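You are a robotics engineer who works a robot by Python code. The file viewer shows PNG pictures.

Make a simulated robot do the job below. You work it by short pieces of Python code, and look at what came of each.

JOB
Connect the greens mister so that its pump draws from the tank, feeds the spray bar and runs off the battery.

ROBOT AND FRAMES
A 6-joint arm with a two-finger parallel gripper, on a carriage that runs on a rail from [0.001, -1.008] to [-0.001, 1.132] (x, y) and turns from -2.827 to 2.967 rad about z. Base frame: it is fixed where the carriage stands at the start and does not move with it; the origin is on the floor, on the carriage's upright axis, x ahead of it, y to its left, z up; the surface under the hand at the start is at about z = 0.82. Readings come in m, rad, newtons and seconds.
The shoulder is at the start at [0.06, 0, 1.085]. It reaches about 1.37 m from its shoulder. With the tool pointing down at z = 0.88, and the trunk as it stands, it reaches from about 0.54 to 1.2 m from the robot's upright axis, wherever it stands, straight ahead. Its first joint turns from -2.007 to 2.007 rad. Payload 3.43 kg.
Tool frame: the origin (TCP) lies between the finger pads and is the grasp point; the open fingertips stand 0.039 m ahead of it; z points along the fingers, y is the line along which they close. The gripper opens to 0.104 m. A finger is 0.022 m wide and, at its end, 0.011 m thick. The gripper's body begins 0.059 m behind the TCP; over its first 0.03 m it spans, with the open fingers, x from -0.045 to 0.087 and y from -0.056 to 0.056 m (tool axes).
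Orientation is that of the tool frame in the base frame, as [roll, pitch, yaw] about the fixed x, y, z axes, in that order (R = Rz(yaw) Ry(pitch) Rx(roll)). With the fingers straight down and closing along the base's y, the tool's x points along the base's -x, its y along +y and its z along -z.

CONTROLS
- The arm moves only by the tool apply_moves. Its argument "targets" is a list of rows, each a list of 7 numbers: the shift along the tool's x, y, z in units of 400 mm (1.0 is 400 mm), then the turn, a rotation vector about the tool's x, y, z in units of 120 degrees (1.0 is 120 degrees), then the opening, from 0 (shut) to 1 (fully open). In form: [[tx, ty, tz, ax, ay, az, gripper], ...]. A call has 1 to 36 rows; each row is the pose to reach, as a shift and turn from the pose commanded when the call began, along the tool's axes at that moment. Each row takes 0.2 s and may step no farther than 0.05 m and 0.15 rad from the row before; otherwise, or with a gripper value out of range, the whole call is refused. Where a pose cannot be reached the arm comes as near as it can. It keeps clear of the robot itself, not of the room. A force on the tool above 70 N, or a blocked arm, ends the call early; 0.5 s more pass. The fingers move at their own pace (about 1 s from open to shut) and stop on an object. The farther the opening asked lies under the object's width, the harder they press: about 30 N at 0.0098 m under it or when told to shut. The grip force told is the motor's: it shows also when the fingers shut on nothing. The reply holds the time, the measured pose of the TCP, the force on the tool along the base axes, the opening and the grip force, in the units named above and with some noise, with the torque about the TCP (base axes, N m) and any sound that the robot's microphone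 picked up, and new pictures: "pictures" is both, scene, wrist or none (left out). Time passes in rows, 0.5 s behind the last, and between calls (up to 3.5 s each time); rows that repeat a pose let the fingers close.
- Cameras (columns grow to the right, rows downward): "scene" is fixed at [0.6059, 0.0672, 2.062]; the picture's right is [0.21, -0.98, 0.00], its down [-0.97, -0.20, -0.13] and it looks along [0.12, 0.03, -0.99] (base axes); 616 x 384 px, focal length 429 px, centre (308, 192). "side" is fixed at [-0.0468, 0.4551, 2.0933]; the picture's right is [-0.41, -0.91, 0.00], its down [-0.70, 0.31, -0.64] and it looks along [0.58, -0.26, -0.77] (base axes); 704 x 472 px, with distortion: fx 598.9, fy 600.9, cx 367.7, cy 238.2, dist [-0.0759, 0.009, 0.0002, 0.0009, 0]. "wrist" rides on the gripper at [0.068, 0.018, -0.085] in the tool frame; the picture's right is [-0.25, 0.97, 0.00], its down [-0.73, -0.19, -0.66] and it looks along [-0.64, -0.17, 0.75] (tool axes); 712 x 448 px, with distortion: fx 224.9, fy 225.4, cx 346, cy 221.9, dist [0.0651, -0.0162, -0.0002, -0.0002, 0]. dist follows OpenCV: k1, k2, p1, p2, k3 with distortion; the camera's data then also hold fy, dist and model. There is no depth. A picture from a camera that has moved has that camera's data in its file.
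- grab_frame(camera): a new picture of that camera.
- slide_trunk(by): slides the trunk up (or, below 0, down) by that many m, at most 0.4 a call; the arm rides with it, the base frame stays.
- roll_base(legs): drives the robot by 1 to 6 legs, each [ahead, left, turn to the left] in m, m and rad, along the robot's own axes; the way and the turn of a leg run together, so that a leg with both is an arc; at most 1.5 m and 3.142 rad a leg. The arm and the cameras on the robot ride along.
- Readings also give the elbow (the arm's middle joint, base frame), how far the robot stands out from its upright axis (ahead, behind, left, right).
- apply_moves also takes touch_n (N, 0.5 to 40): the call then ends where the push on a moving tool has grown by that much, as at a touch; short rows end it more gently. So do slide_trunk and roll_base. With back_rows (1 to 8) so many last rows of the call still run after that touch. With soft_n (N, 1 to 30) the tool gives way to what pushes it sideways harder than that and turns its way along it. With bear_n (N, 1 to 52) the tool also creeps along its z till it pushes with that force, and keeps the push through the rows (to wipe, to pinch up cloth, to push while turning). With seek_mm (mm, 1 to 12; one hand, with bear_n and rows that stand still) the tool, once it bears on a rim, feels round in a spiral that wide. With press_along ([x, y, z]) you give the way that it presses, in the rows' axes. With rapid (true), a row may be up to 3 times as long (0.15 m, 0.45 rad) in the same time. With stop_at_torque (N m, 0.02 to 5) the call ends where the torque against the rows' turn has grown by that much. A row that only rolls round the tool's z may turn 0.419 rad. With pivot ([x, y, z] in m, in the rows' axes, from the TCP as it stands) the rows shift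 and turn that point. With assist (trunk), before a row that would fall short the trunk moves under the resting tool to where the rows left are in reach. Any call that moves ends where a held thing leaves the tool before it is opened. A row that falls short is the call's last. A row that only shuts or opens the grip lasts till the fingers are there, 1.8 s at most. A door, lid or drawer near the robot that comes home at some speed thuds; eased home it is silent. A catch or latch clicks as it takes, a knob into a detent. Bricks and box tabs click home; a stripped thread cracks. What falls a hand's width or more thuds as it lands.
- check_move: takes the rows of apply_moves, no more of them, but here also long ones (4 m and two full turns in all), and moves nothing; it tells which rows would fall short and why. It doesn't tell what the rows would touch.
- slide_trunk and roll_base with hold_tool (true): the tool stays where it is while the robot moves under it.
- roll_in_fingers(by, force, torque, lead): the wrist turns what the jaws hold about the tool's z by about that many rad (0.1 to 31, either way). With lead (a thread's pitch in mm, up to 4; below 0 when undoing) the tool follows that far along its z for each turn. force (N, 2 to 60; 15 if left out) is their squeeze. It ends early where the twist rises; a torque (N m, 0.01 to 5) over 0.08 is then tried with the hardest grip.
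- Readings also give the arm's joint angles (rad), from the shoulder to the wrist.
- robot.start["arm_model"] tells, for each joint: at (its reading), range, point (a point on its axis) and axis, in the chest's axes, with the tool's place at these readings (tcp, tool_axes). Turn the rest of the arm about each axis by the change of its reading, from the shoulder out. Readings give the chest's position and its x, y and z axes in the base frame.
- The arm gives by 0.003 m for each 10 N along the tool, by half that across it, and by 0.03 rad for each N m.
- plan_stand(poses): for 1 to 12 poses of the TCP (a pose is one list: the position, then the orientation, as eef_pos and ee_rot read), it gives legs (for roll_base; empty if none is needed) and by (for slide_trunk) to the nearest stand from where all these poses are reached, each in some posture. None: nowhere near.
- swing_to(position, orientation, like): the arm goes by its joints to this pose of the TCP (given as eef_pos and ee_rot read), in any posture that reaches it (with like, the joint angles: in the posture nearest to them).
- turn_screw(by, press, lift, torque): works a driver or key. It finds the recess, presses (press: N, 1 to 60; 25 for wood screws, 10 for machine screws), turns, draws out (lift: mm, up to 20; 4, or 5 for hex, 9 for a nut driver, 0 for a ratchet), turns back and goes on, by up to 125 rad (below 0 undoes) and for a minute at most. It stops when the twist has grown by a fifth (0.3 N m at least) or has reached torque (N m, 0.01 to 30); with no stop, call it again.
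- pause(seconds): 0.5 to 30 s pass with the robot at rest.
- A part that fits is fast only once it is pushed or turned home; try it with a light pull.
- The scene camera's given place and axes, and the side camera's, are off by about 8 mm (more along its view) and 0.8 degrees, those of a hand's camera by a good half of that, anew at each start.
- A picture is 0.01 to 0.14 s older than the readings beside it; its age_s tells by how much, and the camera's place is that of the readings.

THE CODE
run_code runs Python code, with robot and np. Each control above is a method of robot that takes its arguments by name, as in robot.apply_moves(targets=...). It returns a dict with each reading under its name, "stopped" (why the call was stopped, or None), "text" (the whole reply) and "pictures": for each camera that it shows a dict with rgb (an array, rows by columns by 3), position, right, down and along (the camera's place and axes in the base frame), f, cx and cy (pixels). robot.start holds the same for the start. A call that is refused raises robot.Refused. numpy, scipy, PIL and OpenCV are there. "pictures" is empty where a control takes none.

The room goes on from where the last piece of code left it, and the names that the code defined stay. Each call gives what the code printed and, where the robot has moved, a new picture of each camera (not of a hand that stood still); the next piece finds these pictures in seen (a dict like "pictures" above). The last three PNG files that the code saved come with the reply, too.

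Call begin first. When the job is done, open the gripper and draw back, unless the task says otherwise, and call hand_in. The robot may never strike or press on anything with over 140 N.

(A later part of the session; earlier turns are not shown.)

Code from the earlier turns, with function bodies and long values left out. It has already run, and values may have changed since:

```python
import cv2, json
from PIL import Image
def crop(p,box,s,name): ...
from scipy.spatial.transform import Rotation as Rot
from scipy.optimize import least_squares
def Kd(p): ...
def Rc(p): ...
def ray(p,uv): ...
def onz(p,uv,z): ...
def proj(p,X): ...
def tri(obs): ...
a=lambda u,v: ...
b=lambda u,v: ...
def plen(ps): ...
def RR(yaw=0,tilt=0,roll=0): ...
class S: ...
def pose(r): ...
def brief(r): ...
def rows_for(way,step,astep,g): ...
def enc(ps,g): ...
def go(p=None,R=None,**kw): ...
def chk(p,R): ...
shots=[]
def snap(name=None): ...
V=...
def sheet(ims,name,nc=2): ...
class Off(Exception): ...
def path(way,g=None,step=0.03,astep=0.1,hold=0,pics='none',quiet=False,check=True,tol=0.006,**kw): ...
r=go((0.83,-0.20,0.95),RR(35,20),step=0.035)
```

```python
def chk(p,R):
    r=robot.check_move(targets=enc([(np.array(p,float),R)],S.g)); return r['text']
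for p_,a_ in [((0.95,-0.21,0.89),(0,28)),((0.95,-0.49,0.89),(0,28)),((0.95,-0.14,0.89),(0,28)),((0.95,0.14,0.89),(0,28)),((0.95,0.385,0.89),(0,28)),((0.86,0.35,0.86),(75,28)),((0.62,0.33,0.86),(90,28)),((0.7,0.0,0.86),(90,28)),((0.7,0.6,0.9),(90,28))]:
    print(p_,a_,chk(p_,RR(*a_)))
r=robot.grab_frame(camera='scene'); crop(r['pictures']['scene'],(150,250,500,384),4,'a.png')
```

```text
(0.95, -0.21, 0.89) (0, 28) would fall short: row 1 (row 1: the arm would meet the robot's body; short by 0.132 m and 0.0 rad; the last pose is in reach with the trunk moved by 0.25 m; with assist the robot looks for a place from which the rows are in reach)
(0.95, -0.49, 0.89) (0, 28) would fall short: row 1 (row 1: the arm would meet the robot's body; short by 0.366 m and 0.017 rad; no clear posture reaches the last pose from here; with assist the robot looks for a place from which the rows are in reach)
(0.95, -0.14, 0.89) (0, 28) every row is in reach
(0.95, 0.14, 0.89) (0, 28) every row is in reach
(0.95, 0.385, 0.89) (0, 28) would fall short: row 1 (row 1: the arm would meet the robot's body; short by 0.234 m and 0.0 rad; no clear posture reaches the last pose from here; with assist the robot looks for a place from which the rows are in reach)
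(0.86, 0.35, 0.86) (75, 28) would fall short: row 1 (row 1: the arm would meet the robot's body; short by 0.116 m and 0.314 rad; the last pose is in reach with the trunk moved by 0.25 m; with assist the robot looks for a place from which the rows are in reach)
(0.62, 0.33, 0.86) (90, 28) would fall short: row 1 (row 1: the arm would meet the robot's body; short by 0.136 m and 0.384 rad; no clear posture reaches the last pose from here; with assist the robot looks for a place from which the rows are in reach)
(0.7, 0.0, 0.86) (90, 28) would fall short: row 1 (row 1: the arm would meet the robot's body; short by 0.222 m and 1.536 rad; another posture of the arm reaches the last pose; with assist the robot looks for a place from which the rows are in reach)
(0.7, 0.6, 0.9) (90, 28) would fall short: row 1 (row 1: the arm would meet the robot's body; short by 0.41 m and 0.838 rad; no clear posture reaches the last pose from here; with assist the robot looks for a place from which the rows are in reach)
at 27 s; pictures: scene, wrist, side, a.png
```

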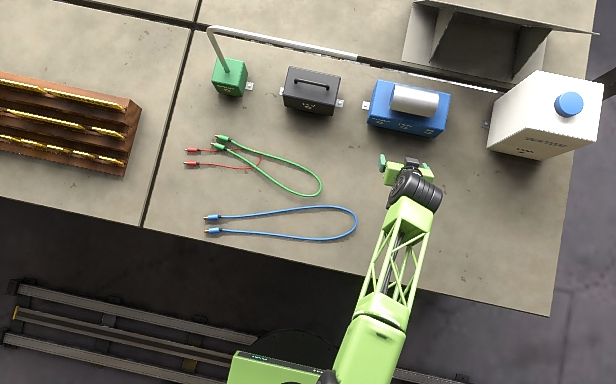

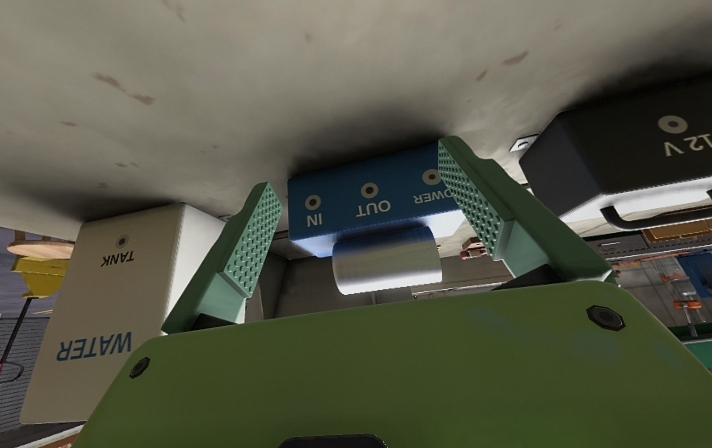

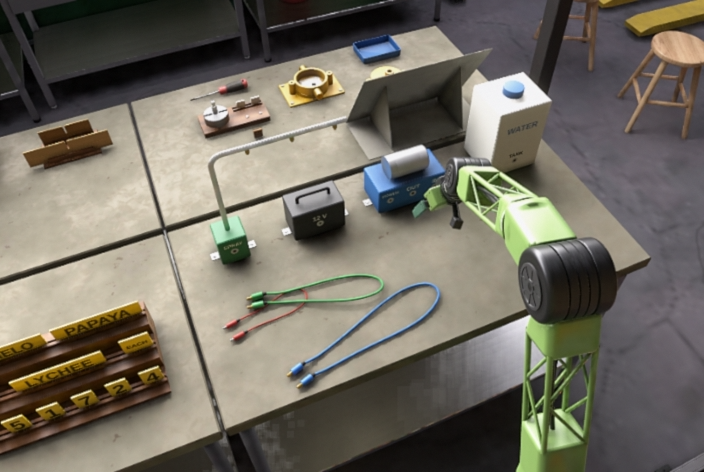

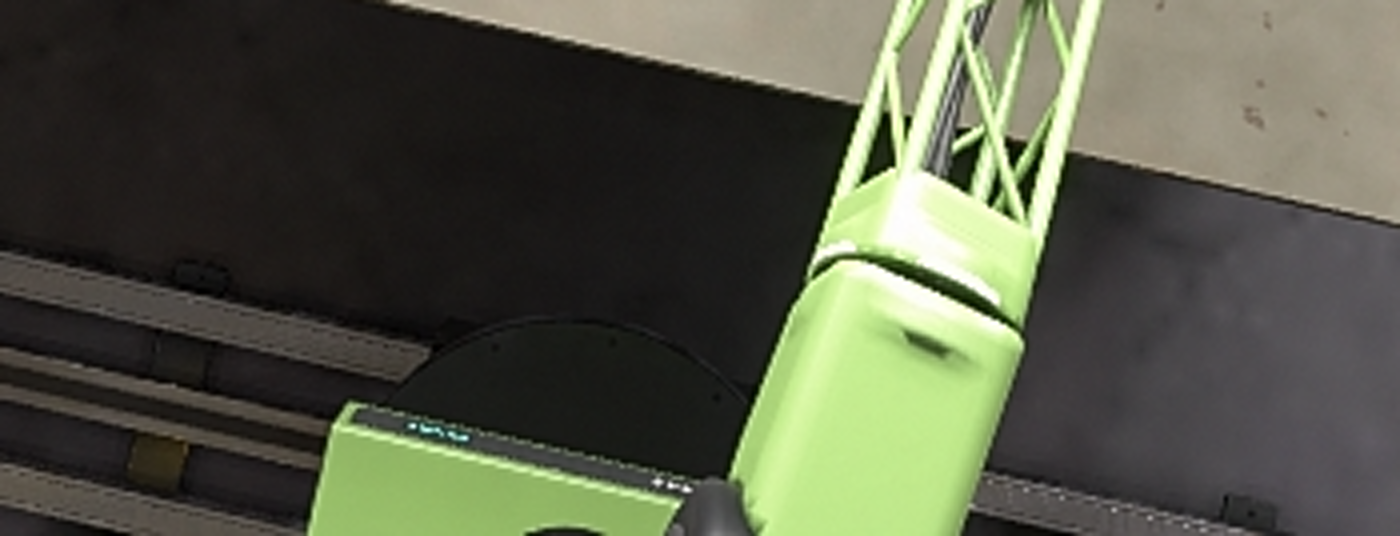

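```python
def sync(r):
    S.r=r; S.p,S.R=pose(r)
def trunk(by,hold=True):
    r=robot.slide_trunk(by=by,hold_tool=hold); sync(r); brief(r); print(r['joint angles'],r['chest position'])
    if r['stopped']: raise Off(r['text'])
    return r
go((0.90,-0.10,0.97),RR(0,15),step=0.02)
trunk(0.15)
TT=[((0.95,-0.21,0.89),(0,25)),((0.95,-0.35,0.89),(0,25)),((0.95,-0.49,0.89),(0,25)),((0.95,0.14,0.89),(0,25)),((0.95,0.385,0.89),(0,25)),((0.86,0.35,0.86),(75,25)),((0.62,0.33,0.86),(90,25)),((0.7,0.0,0.86),(90,25)),((0.6,0.1,0.86),(90,25)),((0.7,0.6,0.9),(90,25))]
for p_,a_ in TT: print(p_,a_,chk(p_,RR(*a_)))
```

```text
t 28.6 p [ 0.8987 -0.1012  0.9711] dp [-1.3 -1.2  1.1] dR [ 0.03 -0.36 -0.31] F [0.1, 0.0, 0.7] T [0.0, -0.03, -0.04] gap 0.1037 gf 0.1 stop None []
t 31.2 p [ 0.8988 -0.1021  0.9705] dp [0. 0. 0.] dR [0. 0. 0.] F [-0.1, 1.4, 0.0] T [0.02, 0.0, 0.02] gap 0.1037 gf 0.0 stop None []
[0.126, 0.529, 0.0, 1.662, 0.052, 0.688, -0.161] [0.0001, 0.0005, 0.8348]
(0.95, -0.21, 0.89) (0, 25) would fall short: row 1 (row 1: the arm would meet the robot's body; short by 0.057 m and 0.07 rad; the last pose is in reach with the trunk moved by 0.1 m; with assist the robot looks for a place from which the rows are in reach)
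(0.95, -0.35, 0.89) (0, 25) would fall short: row 1 (row 1: the arm would meet the robot's body; short by 0.196 m and 0.122 rad; no clear posture reaches the last pose from here; with assist the robot looks for a place from which the rows are in reach)
(0.95, -0.49, 0.89) (0, 25) would fall short: row 1 (row 1: the arm would meet the robot's body; short by 0.334 m and 0.14 rad; no clear posture reaches the last pose from here; with assist the robot looks for a place from which the rows are in reach)
(0.95, 0.14, 0.89) (0, 25) every row is in reach
(0.95, 0.385, 0.89) (0, 25) would fall short: row 1 (row 1: the arm would meet the robot's body; short by 0.225 m and 0.087 rad; no clear posture reaches the last pose from here; with assist the robot looks for a place from which the rows are in reach)
(0.86, 0.35, 0.86) (75, 25) would fall short: row 1 (row 1: the arm would meet the robot's body; short by 0.128 m and 0.349 rad; the last pose is in reach with the trunk moved by 0.1 m; with assist the robot looks for a place from which the rows are in reach)
(0.62, 0.33, 0.86) (90, 25) would fall short: row 1 (row 1: the arm would meet the robot's body; short by 0.159 m and 0.489 rad; no clear posture reaches the last pose from here; with assist the robot looks for a place from which the rows are in reach)
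(0.7, 0.0, 0.86) (90, 25) every row is in reach
(0.6, 0.1, 0.86) (90, 25) every row is in reach
(0.7, 0.6, 0.9) (90, 25) would fall short: row 1 (row 1: the arm would meet the robot's body; short by 0.424 m and 0.908 rad; no clear posture reaches the last pose from here; with assist the robot looks for a place from which the rows are in reach)
at 31 s; pictures: scene, wrist, side
```

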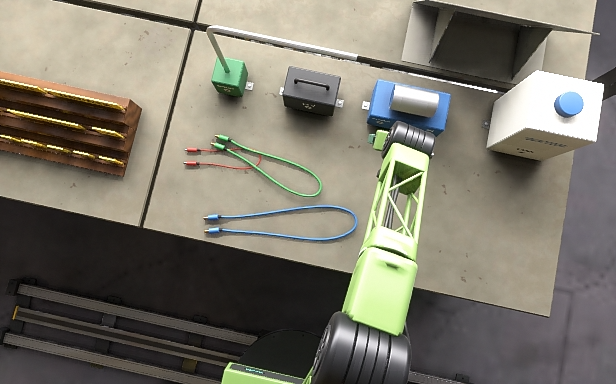

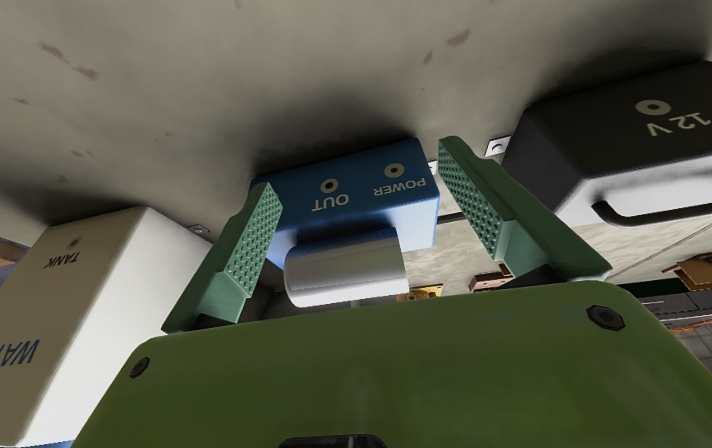

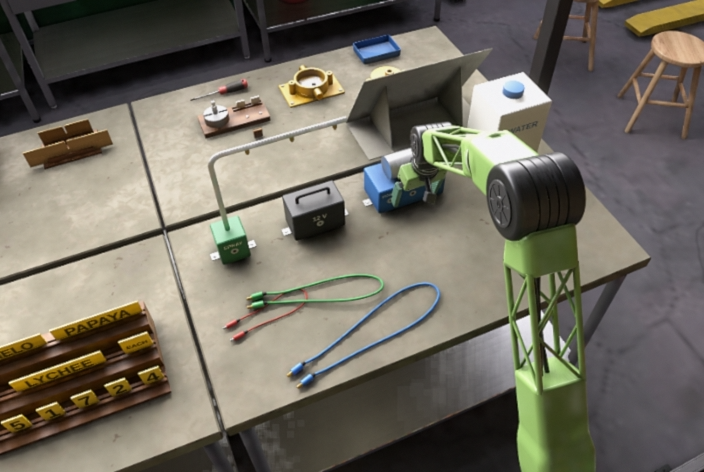

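```python
def path(way,g=None,step=0.03,astep=0.1,hold=0,pics='none',quiet=False,check=True,tol=0.006,**kw):
    if g is None: g=S.g
    ps=rows_for(way,step,astep,g); ps+= [ps[-1]]*hold
    while ps:
        ch=ps[:30];ps=ps[30:]
        rows=enc(ch,g)
        if check:
            t=robot.check_move(targets=rows)['text']
            if 'every row is in reach' not in t: raise Off('not moved: '+t)
        r=robot.apply_moves(targets=rows,pictures=pics if not ps else 'none',**kw)
        S.g=g;S.r=r
        pm,Rm=pose(r)
        if r['stopped']:
            S.p,S.R=pm,Rm; print('STOPPED:',r['stopped'])
            if 'touch_n' in kw or 'bear_n' in kw: break
            raise Off(r['text'])
        S.p,S.R=ch[-1]
        if 'out of reach' in r['text'] or np.linalg.norm(pm-S.p)>tol or Rot.from_matrix(Rm@S.R.T).magnitude()>0.05:
            brief(r); S.p,S.R=pm,Rm; raise Off(r['text'])
    if not quiet: brief(r)
    return r
def rail(y,hold=False,**kw):
    dy=y-S.r['robot x, y, heading'][1]
    r=robot.roll_base(legs=[[0,float(dy),0]],hold_tool=hold,**kw); 
    sync(r); brief(r); print('base',r['robot x, y, heading'],r['joint angles'])
    if r['stopped']: raise Off(r['text'])
    return r
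go((0.86,-0.03,0.97),RR(0,15),step=0.02)
trunk(-0.07)
r=rail(-0.14); print(r['text'])
go((0.86,-0.14,0.95),RR(0,20),step=0.02); snap()
```

```text
t 32.7 p [ 0.8614 -0.0297  0.9716] dp [1.4 0.3 1.6] dR [-0.2   0.16  0.15] F [-0.6, 0.0, -1.2] T [0.02, -0.03, 0.0] gap 0.1037 gf 0.0 stop None []
t 34.4 p [ 0.8616 -0.0293  0.9716] dp [0. 0. 0.] dR [0. 0. 0.] F [-0.4, -0.1, -0.3] T [0.03, -0.02, 0.0] gap 0.1037 gf 0.1 stop None []
[0.037, 0.429, 0.0, 1.682, 0.012, 0.771, -0.051] [-0.0001, -0.0009, 0.7684]
t 35.9 p [ 0.8619 -0.1673  0.9711] dp [0. 0. 0.] dR [0. 0. 0.] F [0.2, -0.4, -0.3] T [0.02, 0.03, -0.04] gap 0.1037 gf 0.1 stop None []
base [0.0016, -0.1352, -0.004] [0.037, 0.429, 0.0, 1.682, 0.012, 0.771, -0.051]
clock: 35.9
eef_pos: [0.8619, -0.1673, 0.9711]
ee_rot: [-3.14, 0.259, -3.138]
force: [0.2, -0.4, -0.3]
torque: [0.02, 0.03, -0.04]
finger_gap: 0.1037
gripper_force: 0.1
joint angles: [0.037, 0.429, 0.0, 1.682, 0.012, 0.771, -0.051]
elbow: [0.3898, -0.1526, 1.3777]
trunk travel left (down, up): [-0.384, 0.606]
robot x, y, heading: [0.0016, -0.1352, -0.004]
stands out: [0.889, 0.247, 1.5, 1.1]
chest position: [0.0014, -0.1381, 0.7684]
chest axes: [[1.0, -0.0021, 0.0], [0.0021, 1.0, 0.0], [0.0, 0.0, 1.0]]
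stops so far: 1, the hardest at 74 N
t 36.8 p [ 0.8595 -0.1417  0.9532] dp [-0.5 -1.7  3.2] dR [-0.19  0.35  0.31] F [-0.3, 0.1, -0.2] T [-0.02, -0.02, 0.01] gap 0.1037 gf 0.1 stop None []
at 37 s; pictures: scene, wrist, side
```

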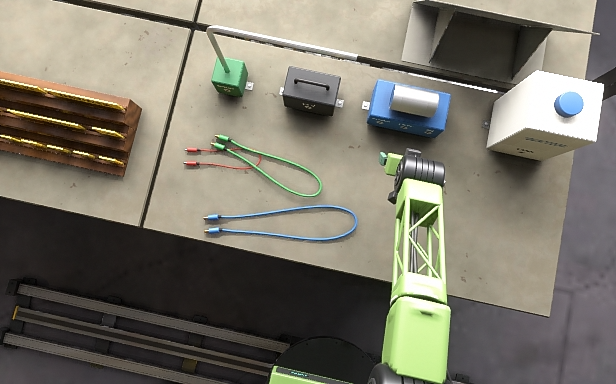

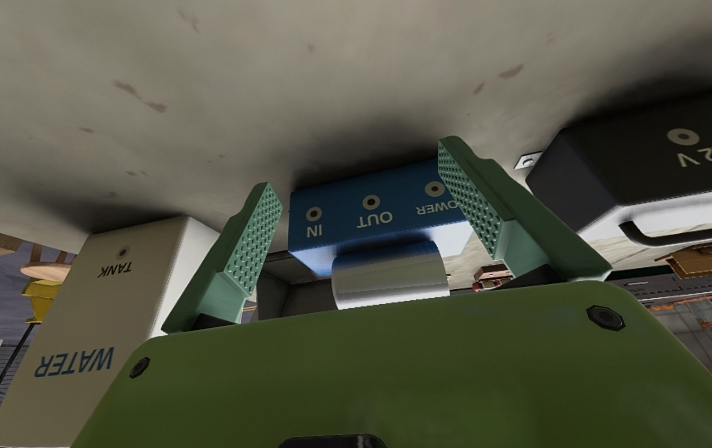

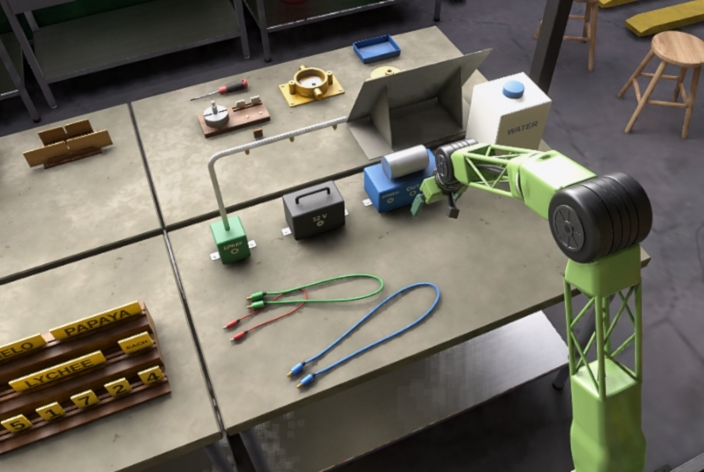

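```python
n0=len(shots)-1
V=[((0.85,-0.19,0.93),(30,15,0)),((0.85,-0.09,0.93),(-30,15,0)),((0.87,-0.14,0.92),(0,0,0)),((0.85,-0.12,0.96),(0,15,18)),((0.85,-0.16,0.96),(0,15,-18)),((0.86,-0.14,1.02),(0,5,0)),((0.86,-0.14,0.92),(0,25,0)),((0.92,-0.14,0.90),(0,25,0)),((0.86,-0.14,0.93),(0,25,0))]
for p_,a_ in V:
    r=go(p_,RR(*a_),step=0.025); snap()
sheet([s['rgb'][:300] for s in shots[n0:]],'a.png')
```

```text
t 38.9 p [ 0.8513 -0.1917  0.9325] dp [ 1.3 -1.7  2.5] dR [ 0.05  0.08 -0.21] F [0.1, 0.6, -0.3] T [-0.02, -0.02, 0.05] gap 0.1037 gf 0.0 stop None []
t 42.0 p [ 0.8509 -0.0903  0.932 ] dp [ 0.9 -0.3  2. ] dR [-0.14 -0.06 -0.14] F [-0.8, 0.7, 0.2] T [0.01, 0.02, 0.0] gap 0.1037 gf 0.0 stop None []
t 44.1 p [ 0.8705 -0.1399  0.922 ] dp [0.5 0.1 2. ] dR [-0.21 -0.06 -0.15] F [0.3, 0.8, 0.3] T [-0.01, -0.02, -0.04] gap 0.1037 gf 0.0 stop None []
t 46.5 p [ 0.851  -0.1196  0.9606] dp [1.  0.4 0.6] dR [ 0.01  0.1  -0.23] F [-0.1, -0.7, -0.8] T [-0.02, 0.01, 0.0] gap 0.1037 gf 0.1 stop None []
t 48.9 p [ 0.8504 -0.16    0.9614] dp [0.4 0.  1.4] dR [-0.11 -0.14  0.2 ] F [-0.9, 0.2, -0.6] T [-0.01, -0.02, -0.01] gap 0.1037 gf 0.0 stop None []
t 50.7 p [ 0.8586 -0.1388  1.0201] dp [-1.4  1.2  0.1] dR [ 0.32 -0.04 -0.01] F [0.2, -0.2, -0.1] T [0.03, 0.0, -0.01] gap 0.1037 gf 0.1 stop None []
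t 52.4 p [ 0.8599 -0.1388  0.921 ] dp [-0.1  1.2  1. ] dR [-0.08 -0.04  0.11] F [0.7, -0.1, 0.7] T [-0.01, -0.01, -0.02] gap 0.1037 gf 0.0 stop None []
t 53.9 p [ 0.9217 -0.1402  0.9003] dp [ 1.7 -0.2  0.3] dR [-0.08 -0.04  0.05] F [-0.5, 0.2, 0.4] T [-0.01, -0.02, 0.01] gap 0.1037 gf 0.1 stop None []
t 55.5 p [ 0.8607 -0.139   0.9288] dp [ 0.7  1.  -1.2] dR [-0.03 -0.15  0.02] F [-0.1, 0.0, 0.8] T [0.0, 0.01, -0.01] gap 0.1037 gf 0.1 stop None []
at 56 s; pictures: scene, wrist, side, a.png
```

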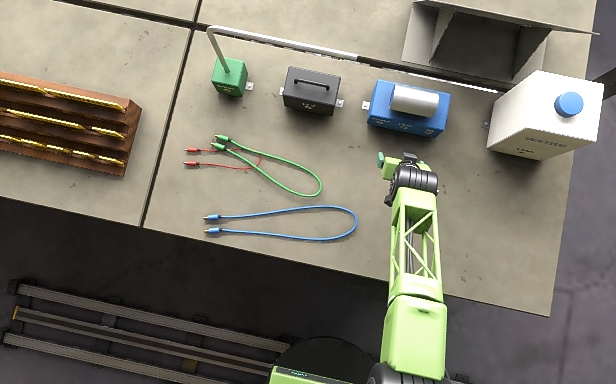

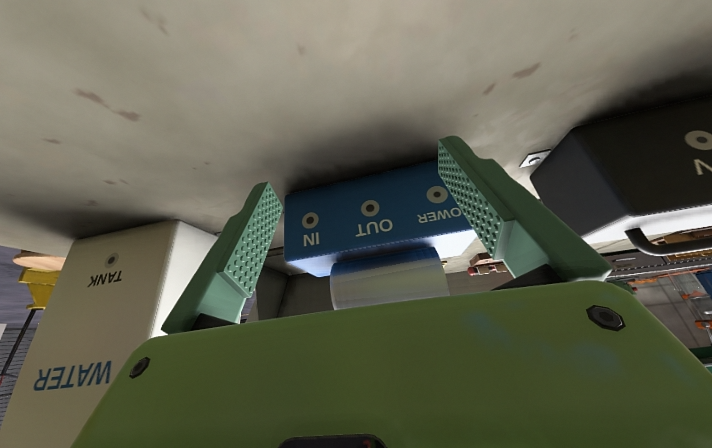

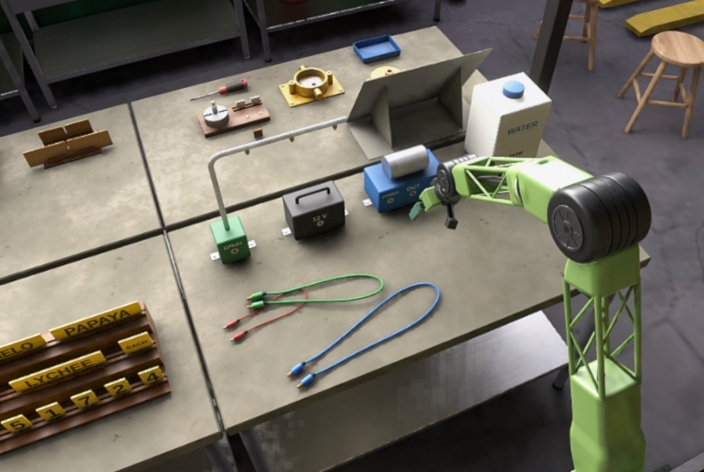

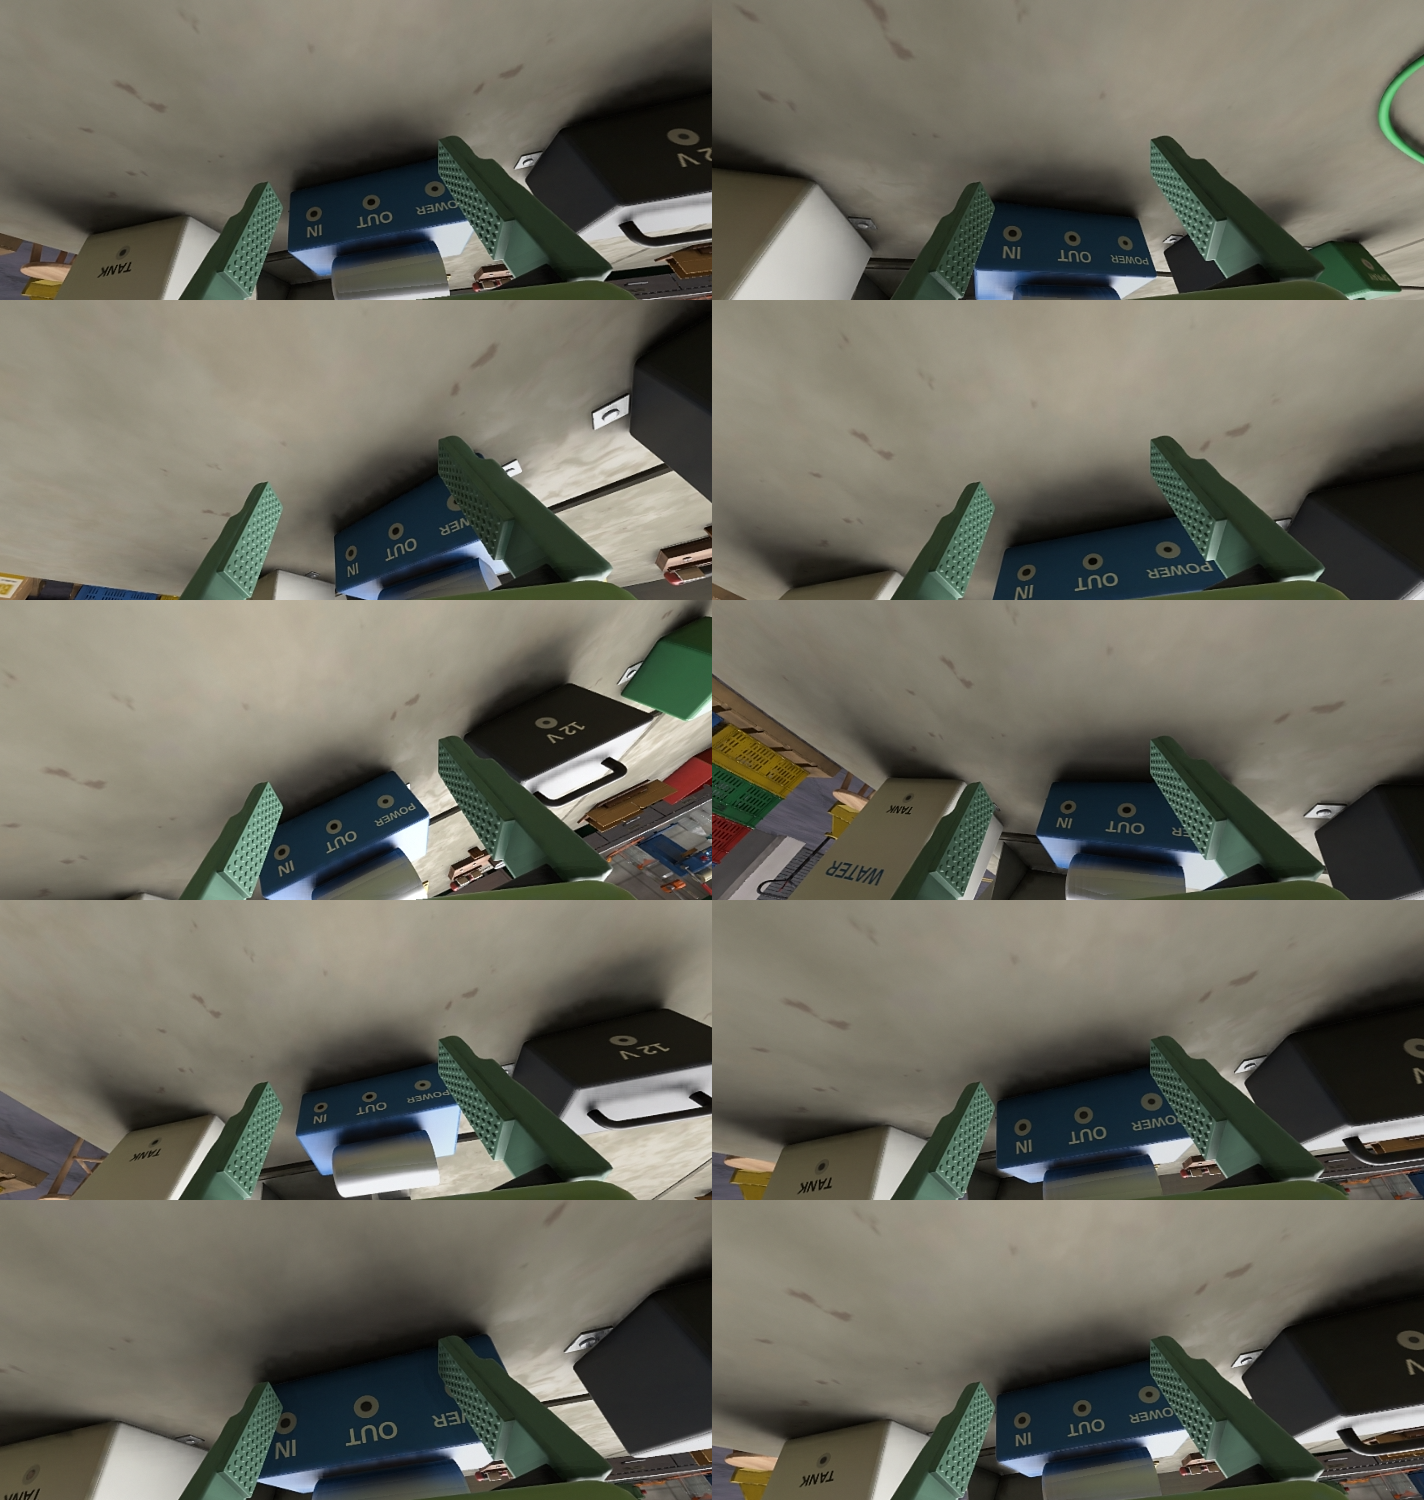

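```python
print(n0,len(shots))
init={'in':{0:(314,213),1:(300,233),2:(351,253),3:(314,272),4:(282,252),5:(356,206),6:(320,207),7:(311,226),9:(310,220)},
'out':{0:(371,202),1:(360,238),2:(396,231),3:(380,261),4:(334,226),5:(414,210),6:(369,196),7:(371,214),8:(366,206),9:(369,208)},
'pow':{1:(413,243),3:(456,249),4:(385,201),6:(422,185)},
'bat':{0:(683,136),4:(546,122),6:(623,141)},
'tank':{0:(122,253),5:(196,197),6:(154,242),7:(110,266),8:(31,274),9:(111,260)}}
SK={}
for k,d in init.items():
    X,e=tri([(shots[n0+i],uv) for i,uv in d.items()]); SK[k]=X; print(k,X,np.abs(e).max())
def rect(p,X,u,v,half=0.02,res=0.00025):
    n=int(round(half/res)); g=np.arange(-n,n+1)*res
    A,B=np.meshgrid(g,g); P=np.array(X)+A.reshape(-1,1)*np.array(u)+B.reshape(-1,1)*np.array(v)
    uv=proj(p,P).reshape(2*n+1,2*n+1,2).astype(np.float32)
    return cv2.remap(p['rgb'],uv[...,0],uv[...,1],cv2.INTER_CUBIC)
sheet([rect(shots[n0+i],SK[k],(0,-1,0),(0,0,-1)) for k,d in init.items() for i in d],'a.png',8)
```

```text
5 15
in [ 0.9812 -0.2035  0.8649] 2.0
out [ 0.9801 -0.1344  0.8657] 1.7
pow [ 0.9803 -0.0651  0.8654] 1.7
bat [0.9807 0.142  0.8663] 0.5
tank [ 0.983  -0.4722  0.8645] 1.9
at 56 s; pictures: a.png
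```

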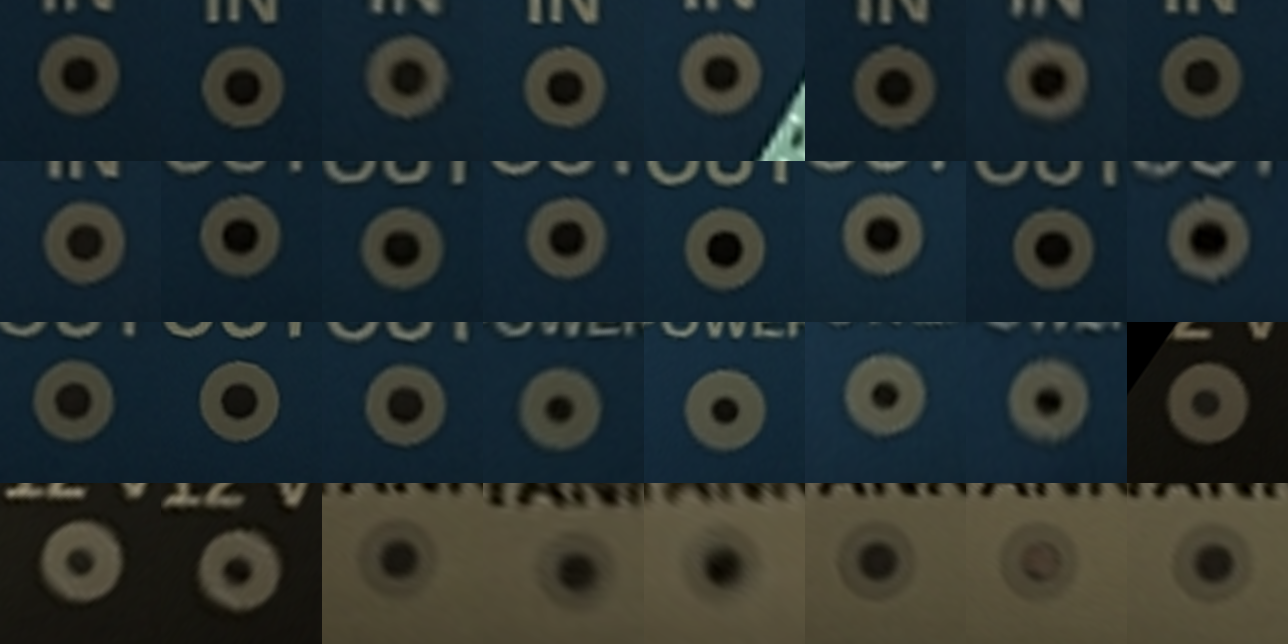

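```python
def ringfit(p,X,rh=0.0045,half=0.018):
    res=0.00025
    im=rect(p,X,(0,-1,0),(0,0,-1),half,res).astype(np.float32)
    g=im[...,0]
    n=48; yy,xx=np.mgrid[-n:n+1,-n:n+1]*res; rr=np.hypot(xx,yy)
    T=cv2.GaussianBlur(((rr>rh)&(rr<0.010)).astype(np.float32),(0,0),2.5)
    if abs(X[1]+0.47)<0.05: T=cv2.GaussianBlur(np.where(rr<rh,0,np.where(rr<0.01,0.8,1)).astype(np.float32),(0,0),2.5)
    m=cv2.matchTemplate(g,T,cv2.TM_CCOEFF_NORMED); i,j=np.unravel_index(m.argmax(),m.shape)
    def sub(a,b,c): return 0.5*(a-c)/(a-2*b+c)
    di=dj=0
    if 0<i<m.shape[0]-1 and 0<j<m.shape[1]-1: di=sub(*m[i-1:i+2,j]);dj=sub(*m[i,j-1:j+2])
    c=(m.shape[0]-1)/2
    Y=np.array(X)+np.array([0,-(j+dj-c)*res,-(i+di-c)*res])
    return Y,proj(p,Y)[0],m.max()
RH={'in':.0045,'out':.0045,'tank':.0045,'spray':.0045,'pow':.0035,'bat':.0035}
obs=[]
for k,d in init.items():
    for i in d:
        Y,uv,sc=ringfit(shots[n0+i],SK[k],RH[k]); 
        if sc>0.8: obs.append((n0+i,k,uv))
print(len(obs))
# nominal mount
cs=[(s['tR'].T@(s['position']-s['tp']),s['tR'].T@Rc(s)) for s in shots]
print(np.array([c[0] for c in cs]).mean(0),np.array([c[0] for c in cs]).std(0))
cp0=np.array([c[0] for c in cs]).mean(0); cR0=Rot.from_matrix(np.array([c[1] for c in cs])).mean().as_matrix()
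print(np.array([Rot.from_matrix(cR0.T@c[1]).as_rotvec(degrees=True) for c in cs]).std(0))
def cam(s,cp,cR,dp=np.zeros(3),dr=np.zeros(3)):
    R=Rot.from_rotvec(dr).as_matrix()@s['tR']; q=dict(s); M=R@cR
    q['position']=s['tp']+dp+R@cp; q['right'],q['down'],q['along']=M.T; return q
keys=list(init); ids=sorted({o[0] for o in obs})
def unpack(x):
    return cp0+x[:3],cR0@Rot.from_rotvec(x[3:6]).as_matrix(),{k:x[6+3*i:9+3*i] for i,k in enumerate(keys)},x[6+3*len(keys):].reshape(-1,6)
def res(x):
    cp,cR,P,D=unpack(x); out=[]
    C={i:cam(shots[i],cp,cR,D[n,:3],D[n,3:]) for n,i in enumerate(ids)}
    for i,k,uv in obs: out+=list((proj(C[i],P[k])[0]-uv)/0.15)
    return np.r_[out,x[:3]/0.004,x[3:6]/0.008,D[:,:3].ravel()/0.0004,D[:,3:].ravel()/0.002]
x0=np.r_[np.zeros(6),np.concatenate([SK[k] for k in keys]),np.zeros(6*len(ids))]
so=least_squares(res,x0,x_scale=0.001); cp,cR,P,D=unpack(so.x)
sd=np.sqrt(np.diag(np.linalg.inv(so.jac.T@so.jac)))
print(so.cost,so.x[:3]*1000,np.degrees(so.x[3:6]),sd[:3]*1000,np.degrees(sd[3:6]));print(P);print(np.round(D*1000,1)); print(np.std(so.fun[:2*len(obs)])*0.15)
```

```text
32
[ 0.0683  0.0178 -0.0853] [0.0008 0.0008 0.0006]
[0.0794 0.0614 0.0656]
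14.881041926070225 [ 1.4098 -3.7286 -2.2833] [-0.0638 -0.1897 -0.0774] [1.2305 1.1283 0.9792] [0.1619 0.1819 0.2178]
{'in': array([ 0.9798, -0.2086,  0.8666]), 'out': array([ 0.9801, -0.1393,  0.8662]), 'pow': array([ 0.9801, -0.0697,  0.866 ]), 'bat': array([0.9802, 0.1389, 0.8655]), 'tank': array([ 0.9791, -0.4755,  0.8676])}
[[-0.   0.2 -0.3  1.2  0.9 -0.6]
 [ 0.  -0.2 -0.2 -0.6  0.4 -0.7]
 [-0.1 -0.3  0.  -0.6 -0.  -0.9]
 [-0.1  0.9  0.2  2.4 -0.4  1.5]
 [-0.2  0.3  0.1  1.3  0.2  1.6]
 [-0.1  0.4  0.1  0.1 -0.2 -0.9]
 [ 0.3 -0.2  0.1 -1.1 -1.5 -0.8]
 [ 0.1 -0.9 -0.  -0.7 -0.1 -1. ]
 [ 0.   0.2 -0.2 -1.1  0.2  1.6]
 [-0.  -0.4  0.1 -1.1 -0.3 -0.5]]
0.04015675114188568
at 56 s; pictures: none, as the robot has not moved
```

```python
print(np.round(np.array([c[0] for c in cs])*1000,1))
def tool_from_cam(s):
    R=Rc(s)@cR0.T; return s['position']-R@cp0,R
for s in shots:
    s['tp_read'],s['tR_read']=s['tp'],s['tR']; s['tp'],s['tR']=tool_from_cam(s)
so=least_squares(res,x0,x_scale=0.001); cp,cR,P,D=unpack(so.x)
sd=np.sqrt(np.diag(np.linalg.inv(so.jac.T@so.jac)))
print(so.cost,so.x[:3]*1000,np.degrees(so.x[3:6]),sd[:3]*1000,np.degrees(sd[3:6]));print(P);print(np.round(D*1000,1)); print(np.std(so.fun[:2*len(obs)])*0.15)
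r=robot.grab_frame(camera='wrist'); print(r.keys(), r['text'])
```

```text
[[ 68.5  17.7 -86.1]
 [ 68.6  16.9 -85.3]
 [ 67.8  18.6 -86.6]
 [ 69.9  18.3 -85. ]
 [ 67.7  17.5 -85.1]
 [ 68.3  18.5 -85. ]
 [ 69.   18.  -85.2]
 [ 68.2  16.1 -84.9]
 [ 68.3  19.2 -84.9]
 [ 67.5  18.2 -84.5]
 [ 69.   17.6 -85.5]
 [ 66.5  17.  -85.7]
 [ 68.2  18.5 -85.7]
 [ 67.5  18.7 -84.3]
 [ 69.4  16.6 -86.3]]
21.607297235042225 [ 3.3071 -3.8377 -4.4104] [0.1325 0.0421 0.2748] [1.232  1.1305 0.9804] [0.1613 0.181  0.2154]
{'in': array([ 0.9796, -0.2084,  0.8655]), 'out': array([ 0.9796, -0.1382,  0.8658]), 'pow': array([ 0.9792, -0.0682,  0.8665]), 'bat': array([0.9789, 0.1411, 0.8678]), 'tank': array([ 0.9791, -0.4783,  0.8643])}
[[ 0.  -0.3 -0.6 -0.2  1.8 -1.1]
 [ 0.   0.5 -0.   1.1  0.   1.2]
 [ 0.1  0.3 -0.3  0.9  0.7  1.5]
 [ 0.1  0.2  0.1  0.6 -0.5 -0.1]
 [-0.5 -0.1  0.3 -0.1  0.3  0.2]
 [ 0.3  0.3  0.1  0.9 -1.1  1.2]
 [-0.2  0.2  0.2 -1.1  0.2 -1. ]
 [ 0.1 -1.3 -0.3 -0.6  0.8 -1.4]
 [-0.1 -0.3 -0.  -1.8  0.1 -0.6]
 [ 0.3  0.5  0.4  1.6 -1.6  0.3]]
0.051879892566401194
dict_keys(['stopped', 'text', 'taken', 'pictures']) taken
at 56 s; pictures: none, as the robot has not moved
```

```python
def avg_tool(s,rd):
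    tp,tR=tool_from_cam(s)
    return (tp+rd[0])/2,Rot.from_matrix(np.array([tR,rd[1]])).mean().as_matrix()
for s in shots: s['tp'],s['tR']=avg_tool(s,(s['tp_read'],s['tR_read']))
so=least_squares(res,x0,x_scale=0.001); CP,CR,SK,D=unpack(so.x)
print(so.cost,so.x[:3]*1000,np.degrees(so.x[3:6]));print(SK)
def snap(name=None,n=1,box=None,sc=2):
    rr=robot.pause(seconds=0.5); S.r=rr
    ims=[]
    for i in range(n):
        p=dict(robot.grab_frame(camera='wrist')['pictures']['wrist']); ims.append(p['rgb'].astype(float))
    p['rgb']=np.mean(ims,0).round().astype(np.uint8)
    p['tp'],p['tR']=avg_tool(p,pose(rr)); p['gap']=rr['finger_gap']
    p=cam(p,CP,CR); shots.append(p)
    if name: crop(p,box or (0,0,712,448),sc,name)
    return p
def toolcam(p):
    q=dict(p); q['position']=CP; q['right'],q['down'],q['along']=CR.T; return q
go((0.80,-0.14,0.97),RR(0,20))
rail(0.25)
go((0.84,0.27,0.97),RR(0,20)); p=snap(); shotA=p
go((0.84,0.33,0.95),RR(80,15),step=0.025); p=snap('a.png',3); print(S.r['joint angles'])
```

```text
12.149627904316159 [ 2.3381 -3.7728 -3.3457] [ 0.0345 -0.0756  0.0997]
{'in': array([ 0.9797, -0.2085,  0.8661]), 'out': array([ 0.9798, -0.1387,  0.866 ]), 'pow': array([ 0.9796, -0.069 ,  0.8663]), 'bat': array([0.9795, 0.14  , 0.8667]), 'tank': array([ 0.9791, -0.4769,  0.866 ])}
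t 57.2 p [ 0.8016 -0.1393  0.9689] dp [ 1.6  0.7 -1.1] dR [-0.19 -0.23  0.02] F [-0.5, 0.5, 0.4] T [0.0, 0.0, -0.02] gap 0.1037 gf 0.1 stop None []
t 59.6 p [0.7996 0.2536 0.9699] dp [0. 0. 0.] dR [0. 0. 0.] F [-0.2, -0.2, 0.3] T [-0.05, -0.01, -0.01] gap 0.1037 gf 0.1 stop None []
base [-0.0009, 0.2537, 0.006] [-0.002, 0.332, 0.0, 1.874, -0.007, 0.585, 0.003]
t 61.1 p [0.8384 0.2675 0.97  ] dp [-1.6 -2.5  0. ] dR [-0.14 -0.05  0.27] F [0.0, -0.5, 0.7] T [-0.02, -0.01, 0.0] gap 0.1037 gf 0.0 stop None []
t 65.0 p [0.8399 0.3284 0.9497] dp [-0.1 -1.6 -0.3] dR [-0.1   0.05  0.14] F [0.8, -0.4, -0.1] T [0.02, 0.0, 0.0] gap 0.1037 gf 0.1 stop None []
[-0.03, 0.475, 0.0, 1.655, 0.307, 0.981, -1.538]
at 65 s; pictures: scene, wrist, side, a.png
```

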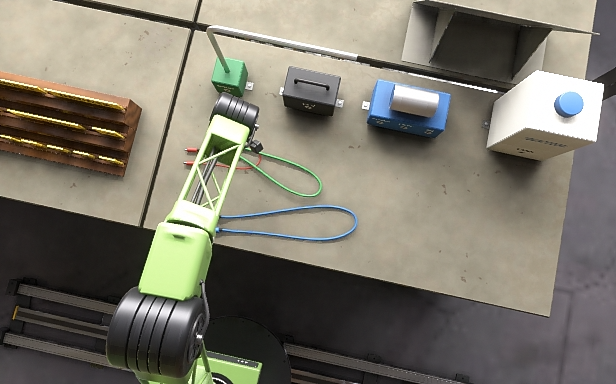

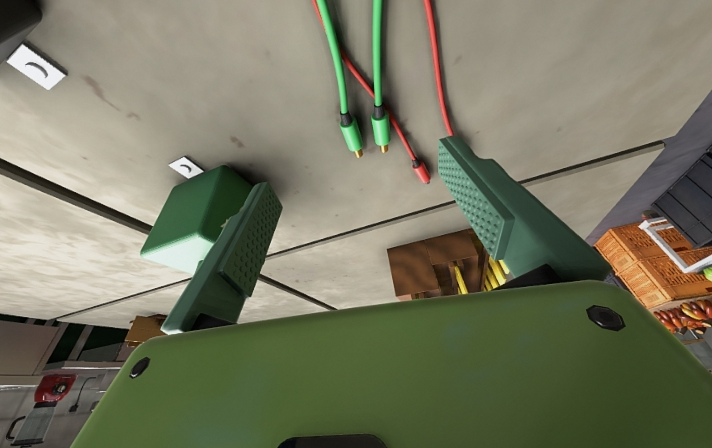

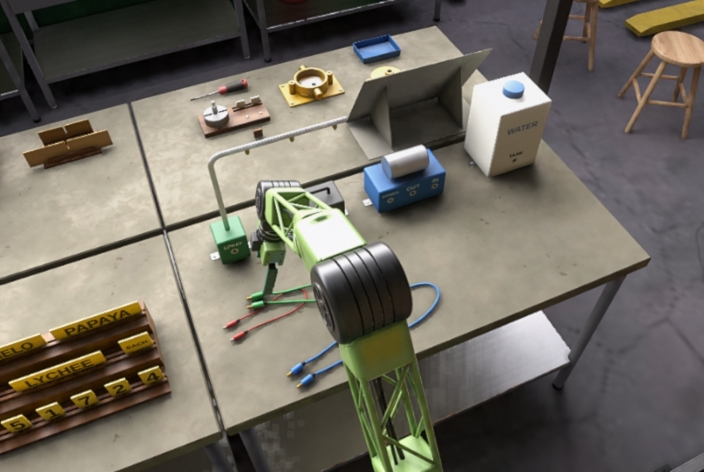

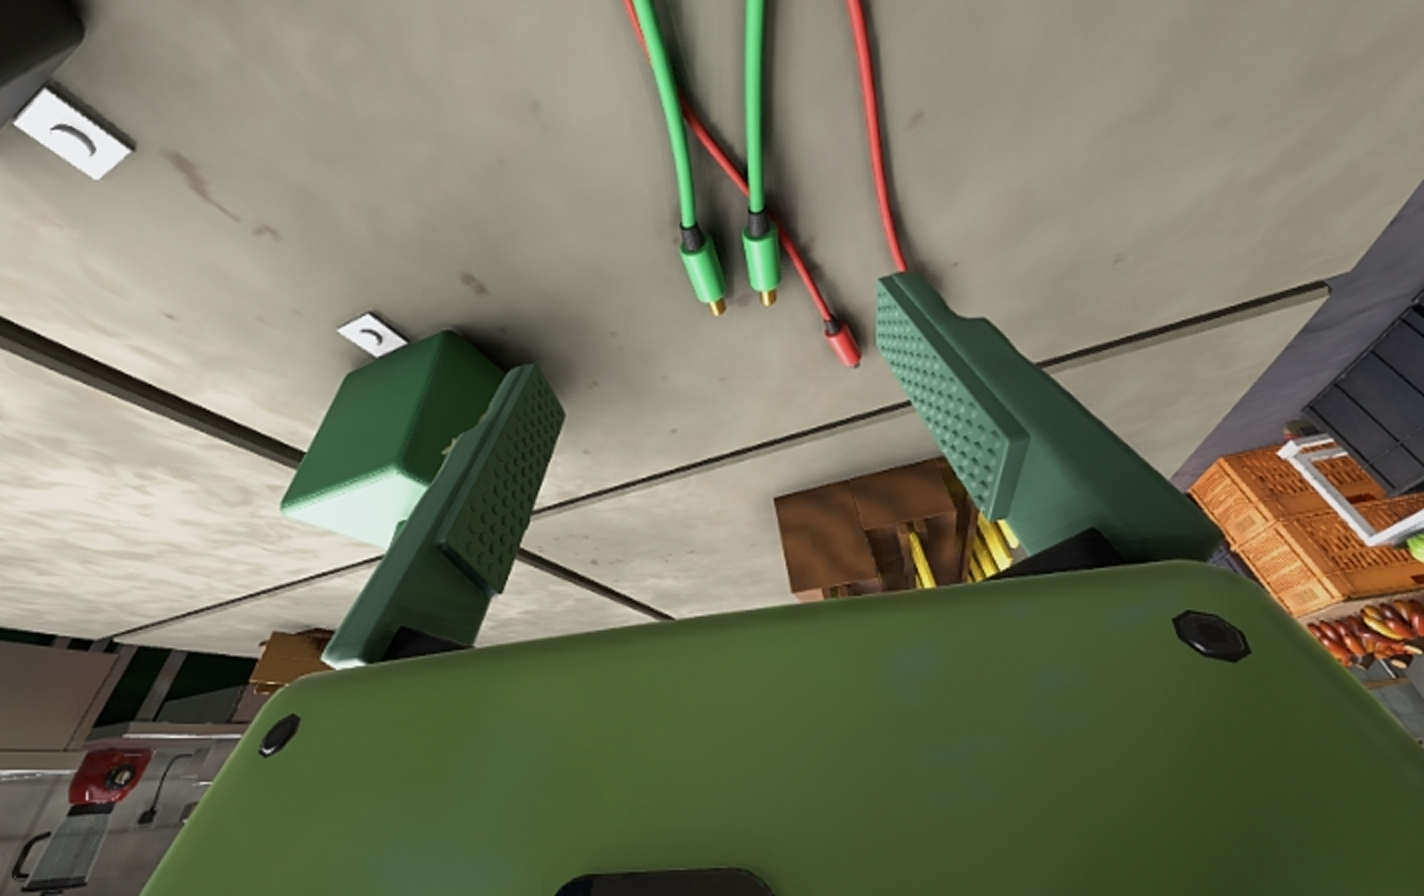

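```python
G=[shots[-1]]
go((0.845,0.39,0.90),RR(80,0),step=0.02); G.append(snap(n=3))
go((0.85,0.37,0.91),RR(15,0),step=0.02); G.append(snap(n=3))
def top(p,c,z=0.829,half=0.06,res=0.0002):
    im=rect(p,(c[0],c[1],z),(0,-1,0),(-1,0,0),half,res).copy()
    return im
def grid(im,half,res,step=0.01):
    im=im.copy(); n=im.shape[0]//2
    for k in np.arange(-half,half+1e-9,step):
        i=int(round(n+k/res))
        for k2 in np.arange(-half,half+1e-9,step):
            cv2.circle(im,(i,int(round(n+k2/res))),1,(255,255,0) if abs(k)+abs(k2)>1e-6 else (255,0,255),-1)
    return im
sheet([grid(top(p,(0.85,0.37),half=0.05),0.05,0.0002) for p in G],'a.png',3)
crop(shotA,(0,0,712,448),2,'b.png')
```

```text
t 66.7 p [0.8481 0.3883 0.8987] dp [ 3.1 -1.7 -1.3] dR [-0.27 -0.22 -0.21] F [1.2, 0.5, 0.0] T [0.02, 0.01, 0.02] gap 0.1037 gf 0.0 stop None []
t 69.9 p [0.8495 0.3685 0.9112] dp [-0.5 -1.5  1.2] dR [-0.03 -0.24 -0.13] F [-0.7, 0.3, 1.1] T [0.0, -0.02, 0.01] gap 0.1037 gf 0.0 stop None []
at 70 s; pictures: scene, wrist, side, a.png, b.png
```

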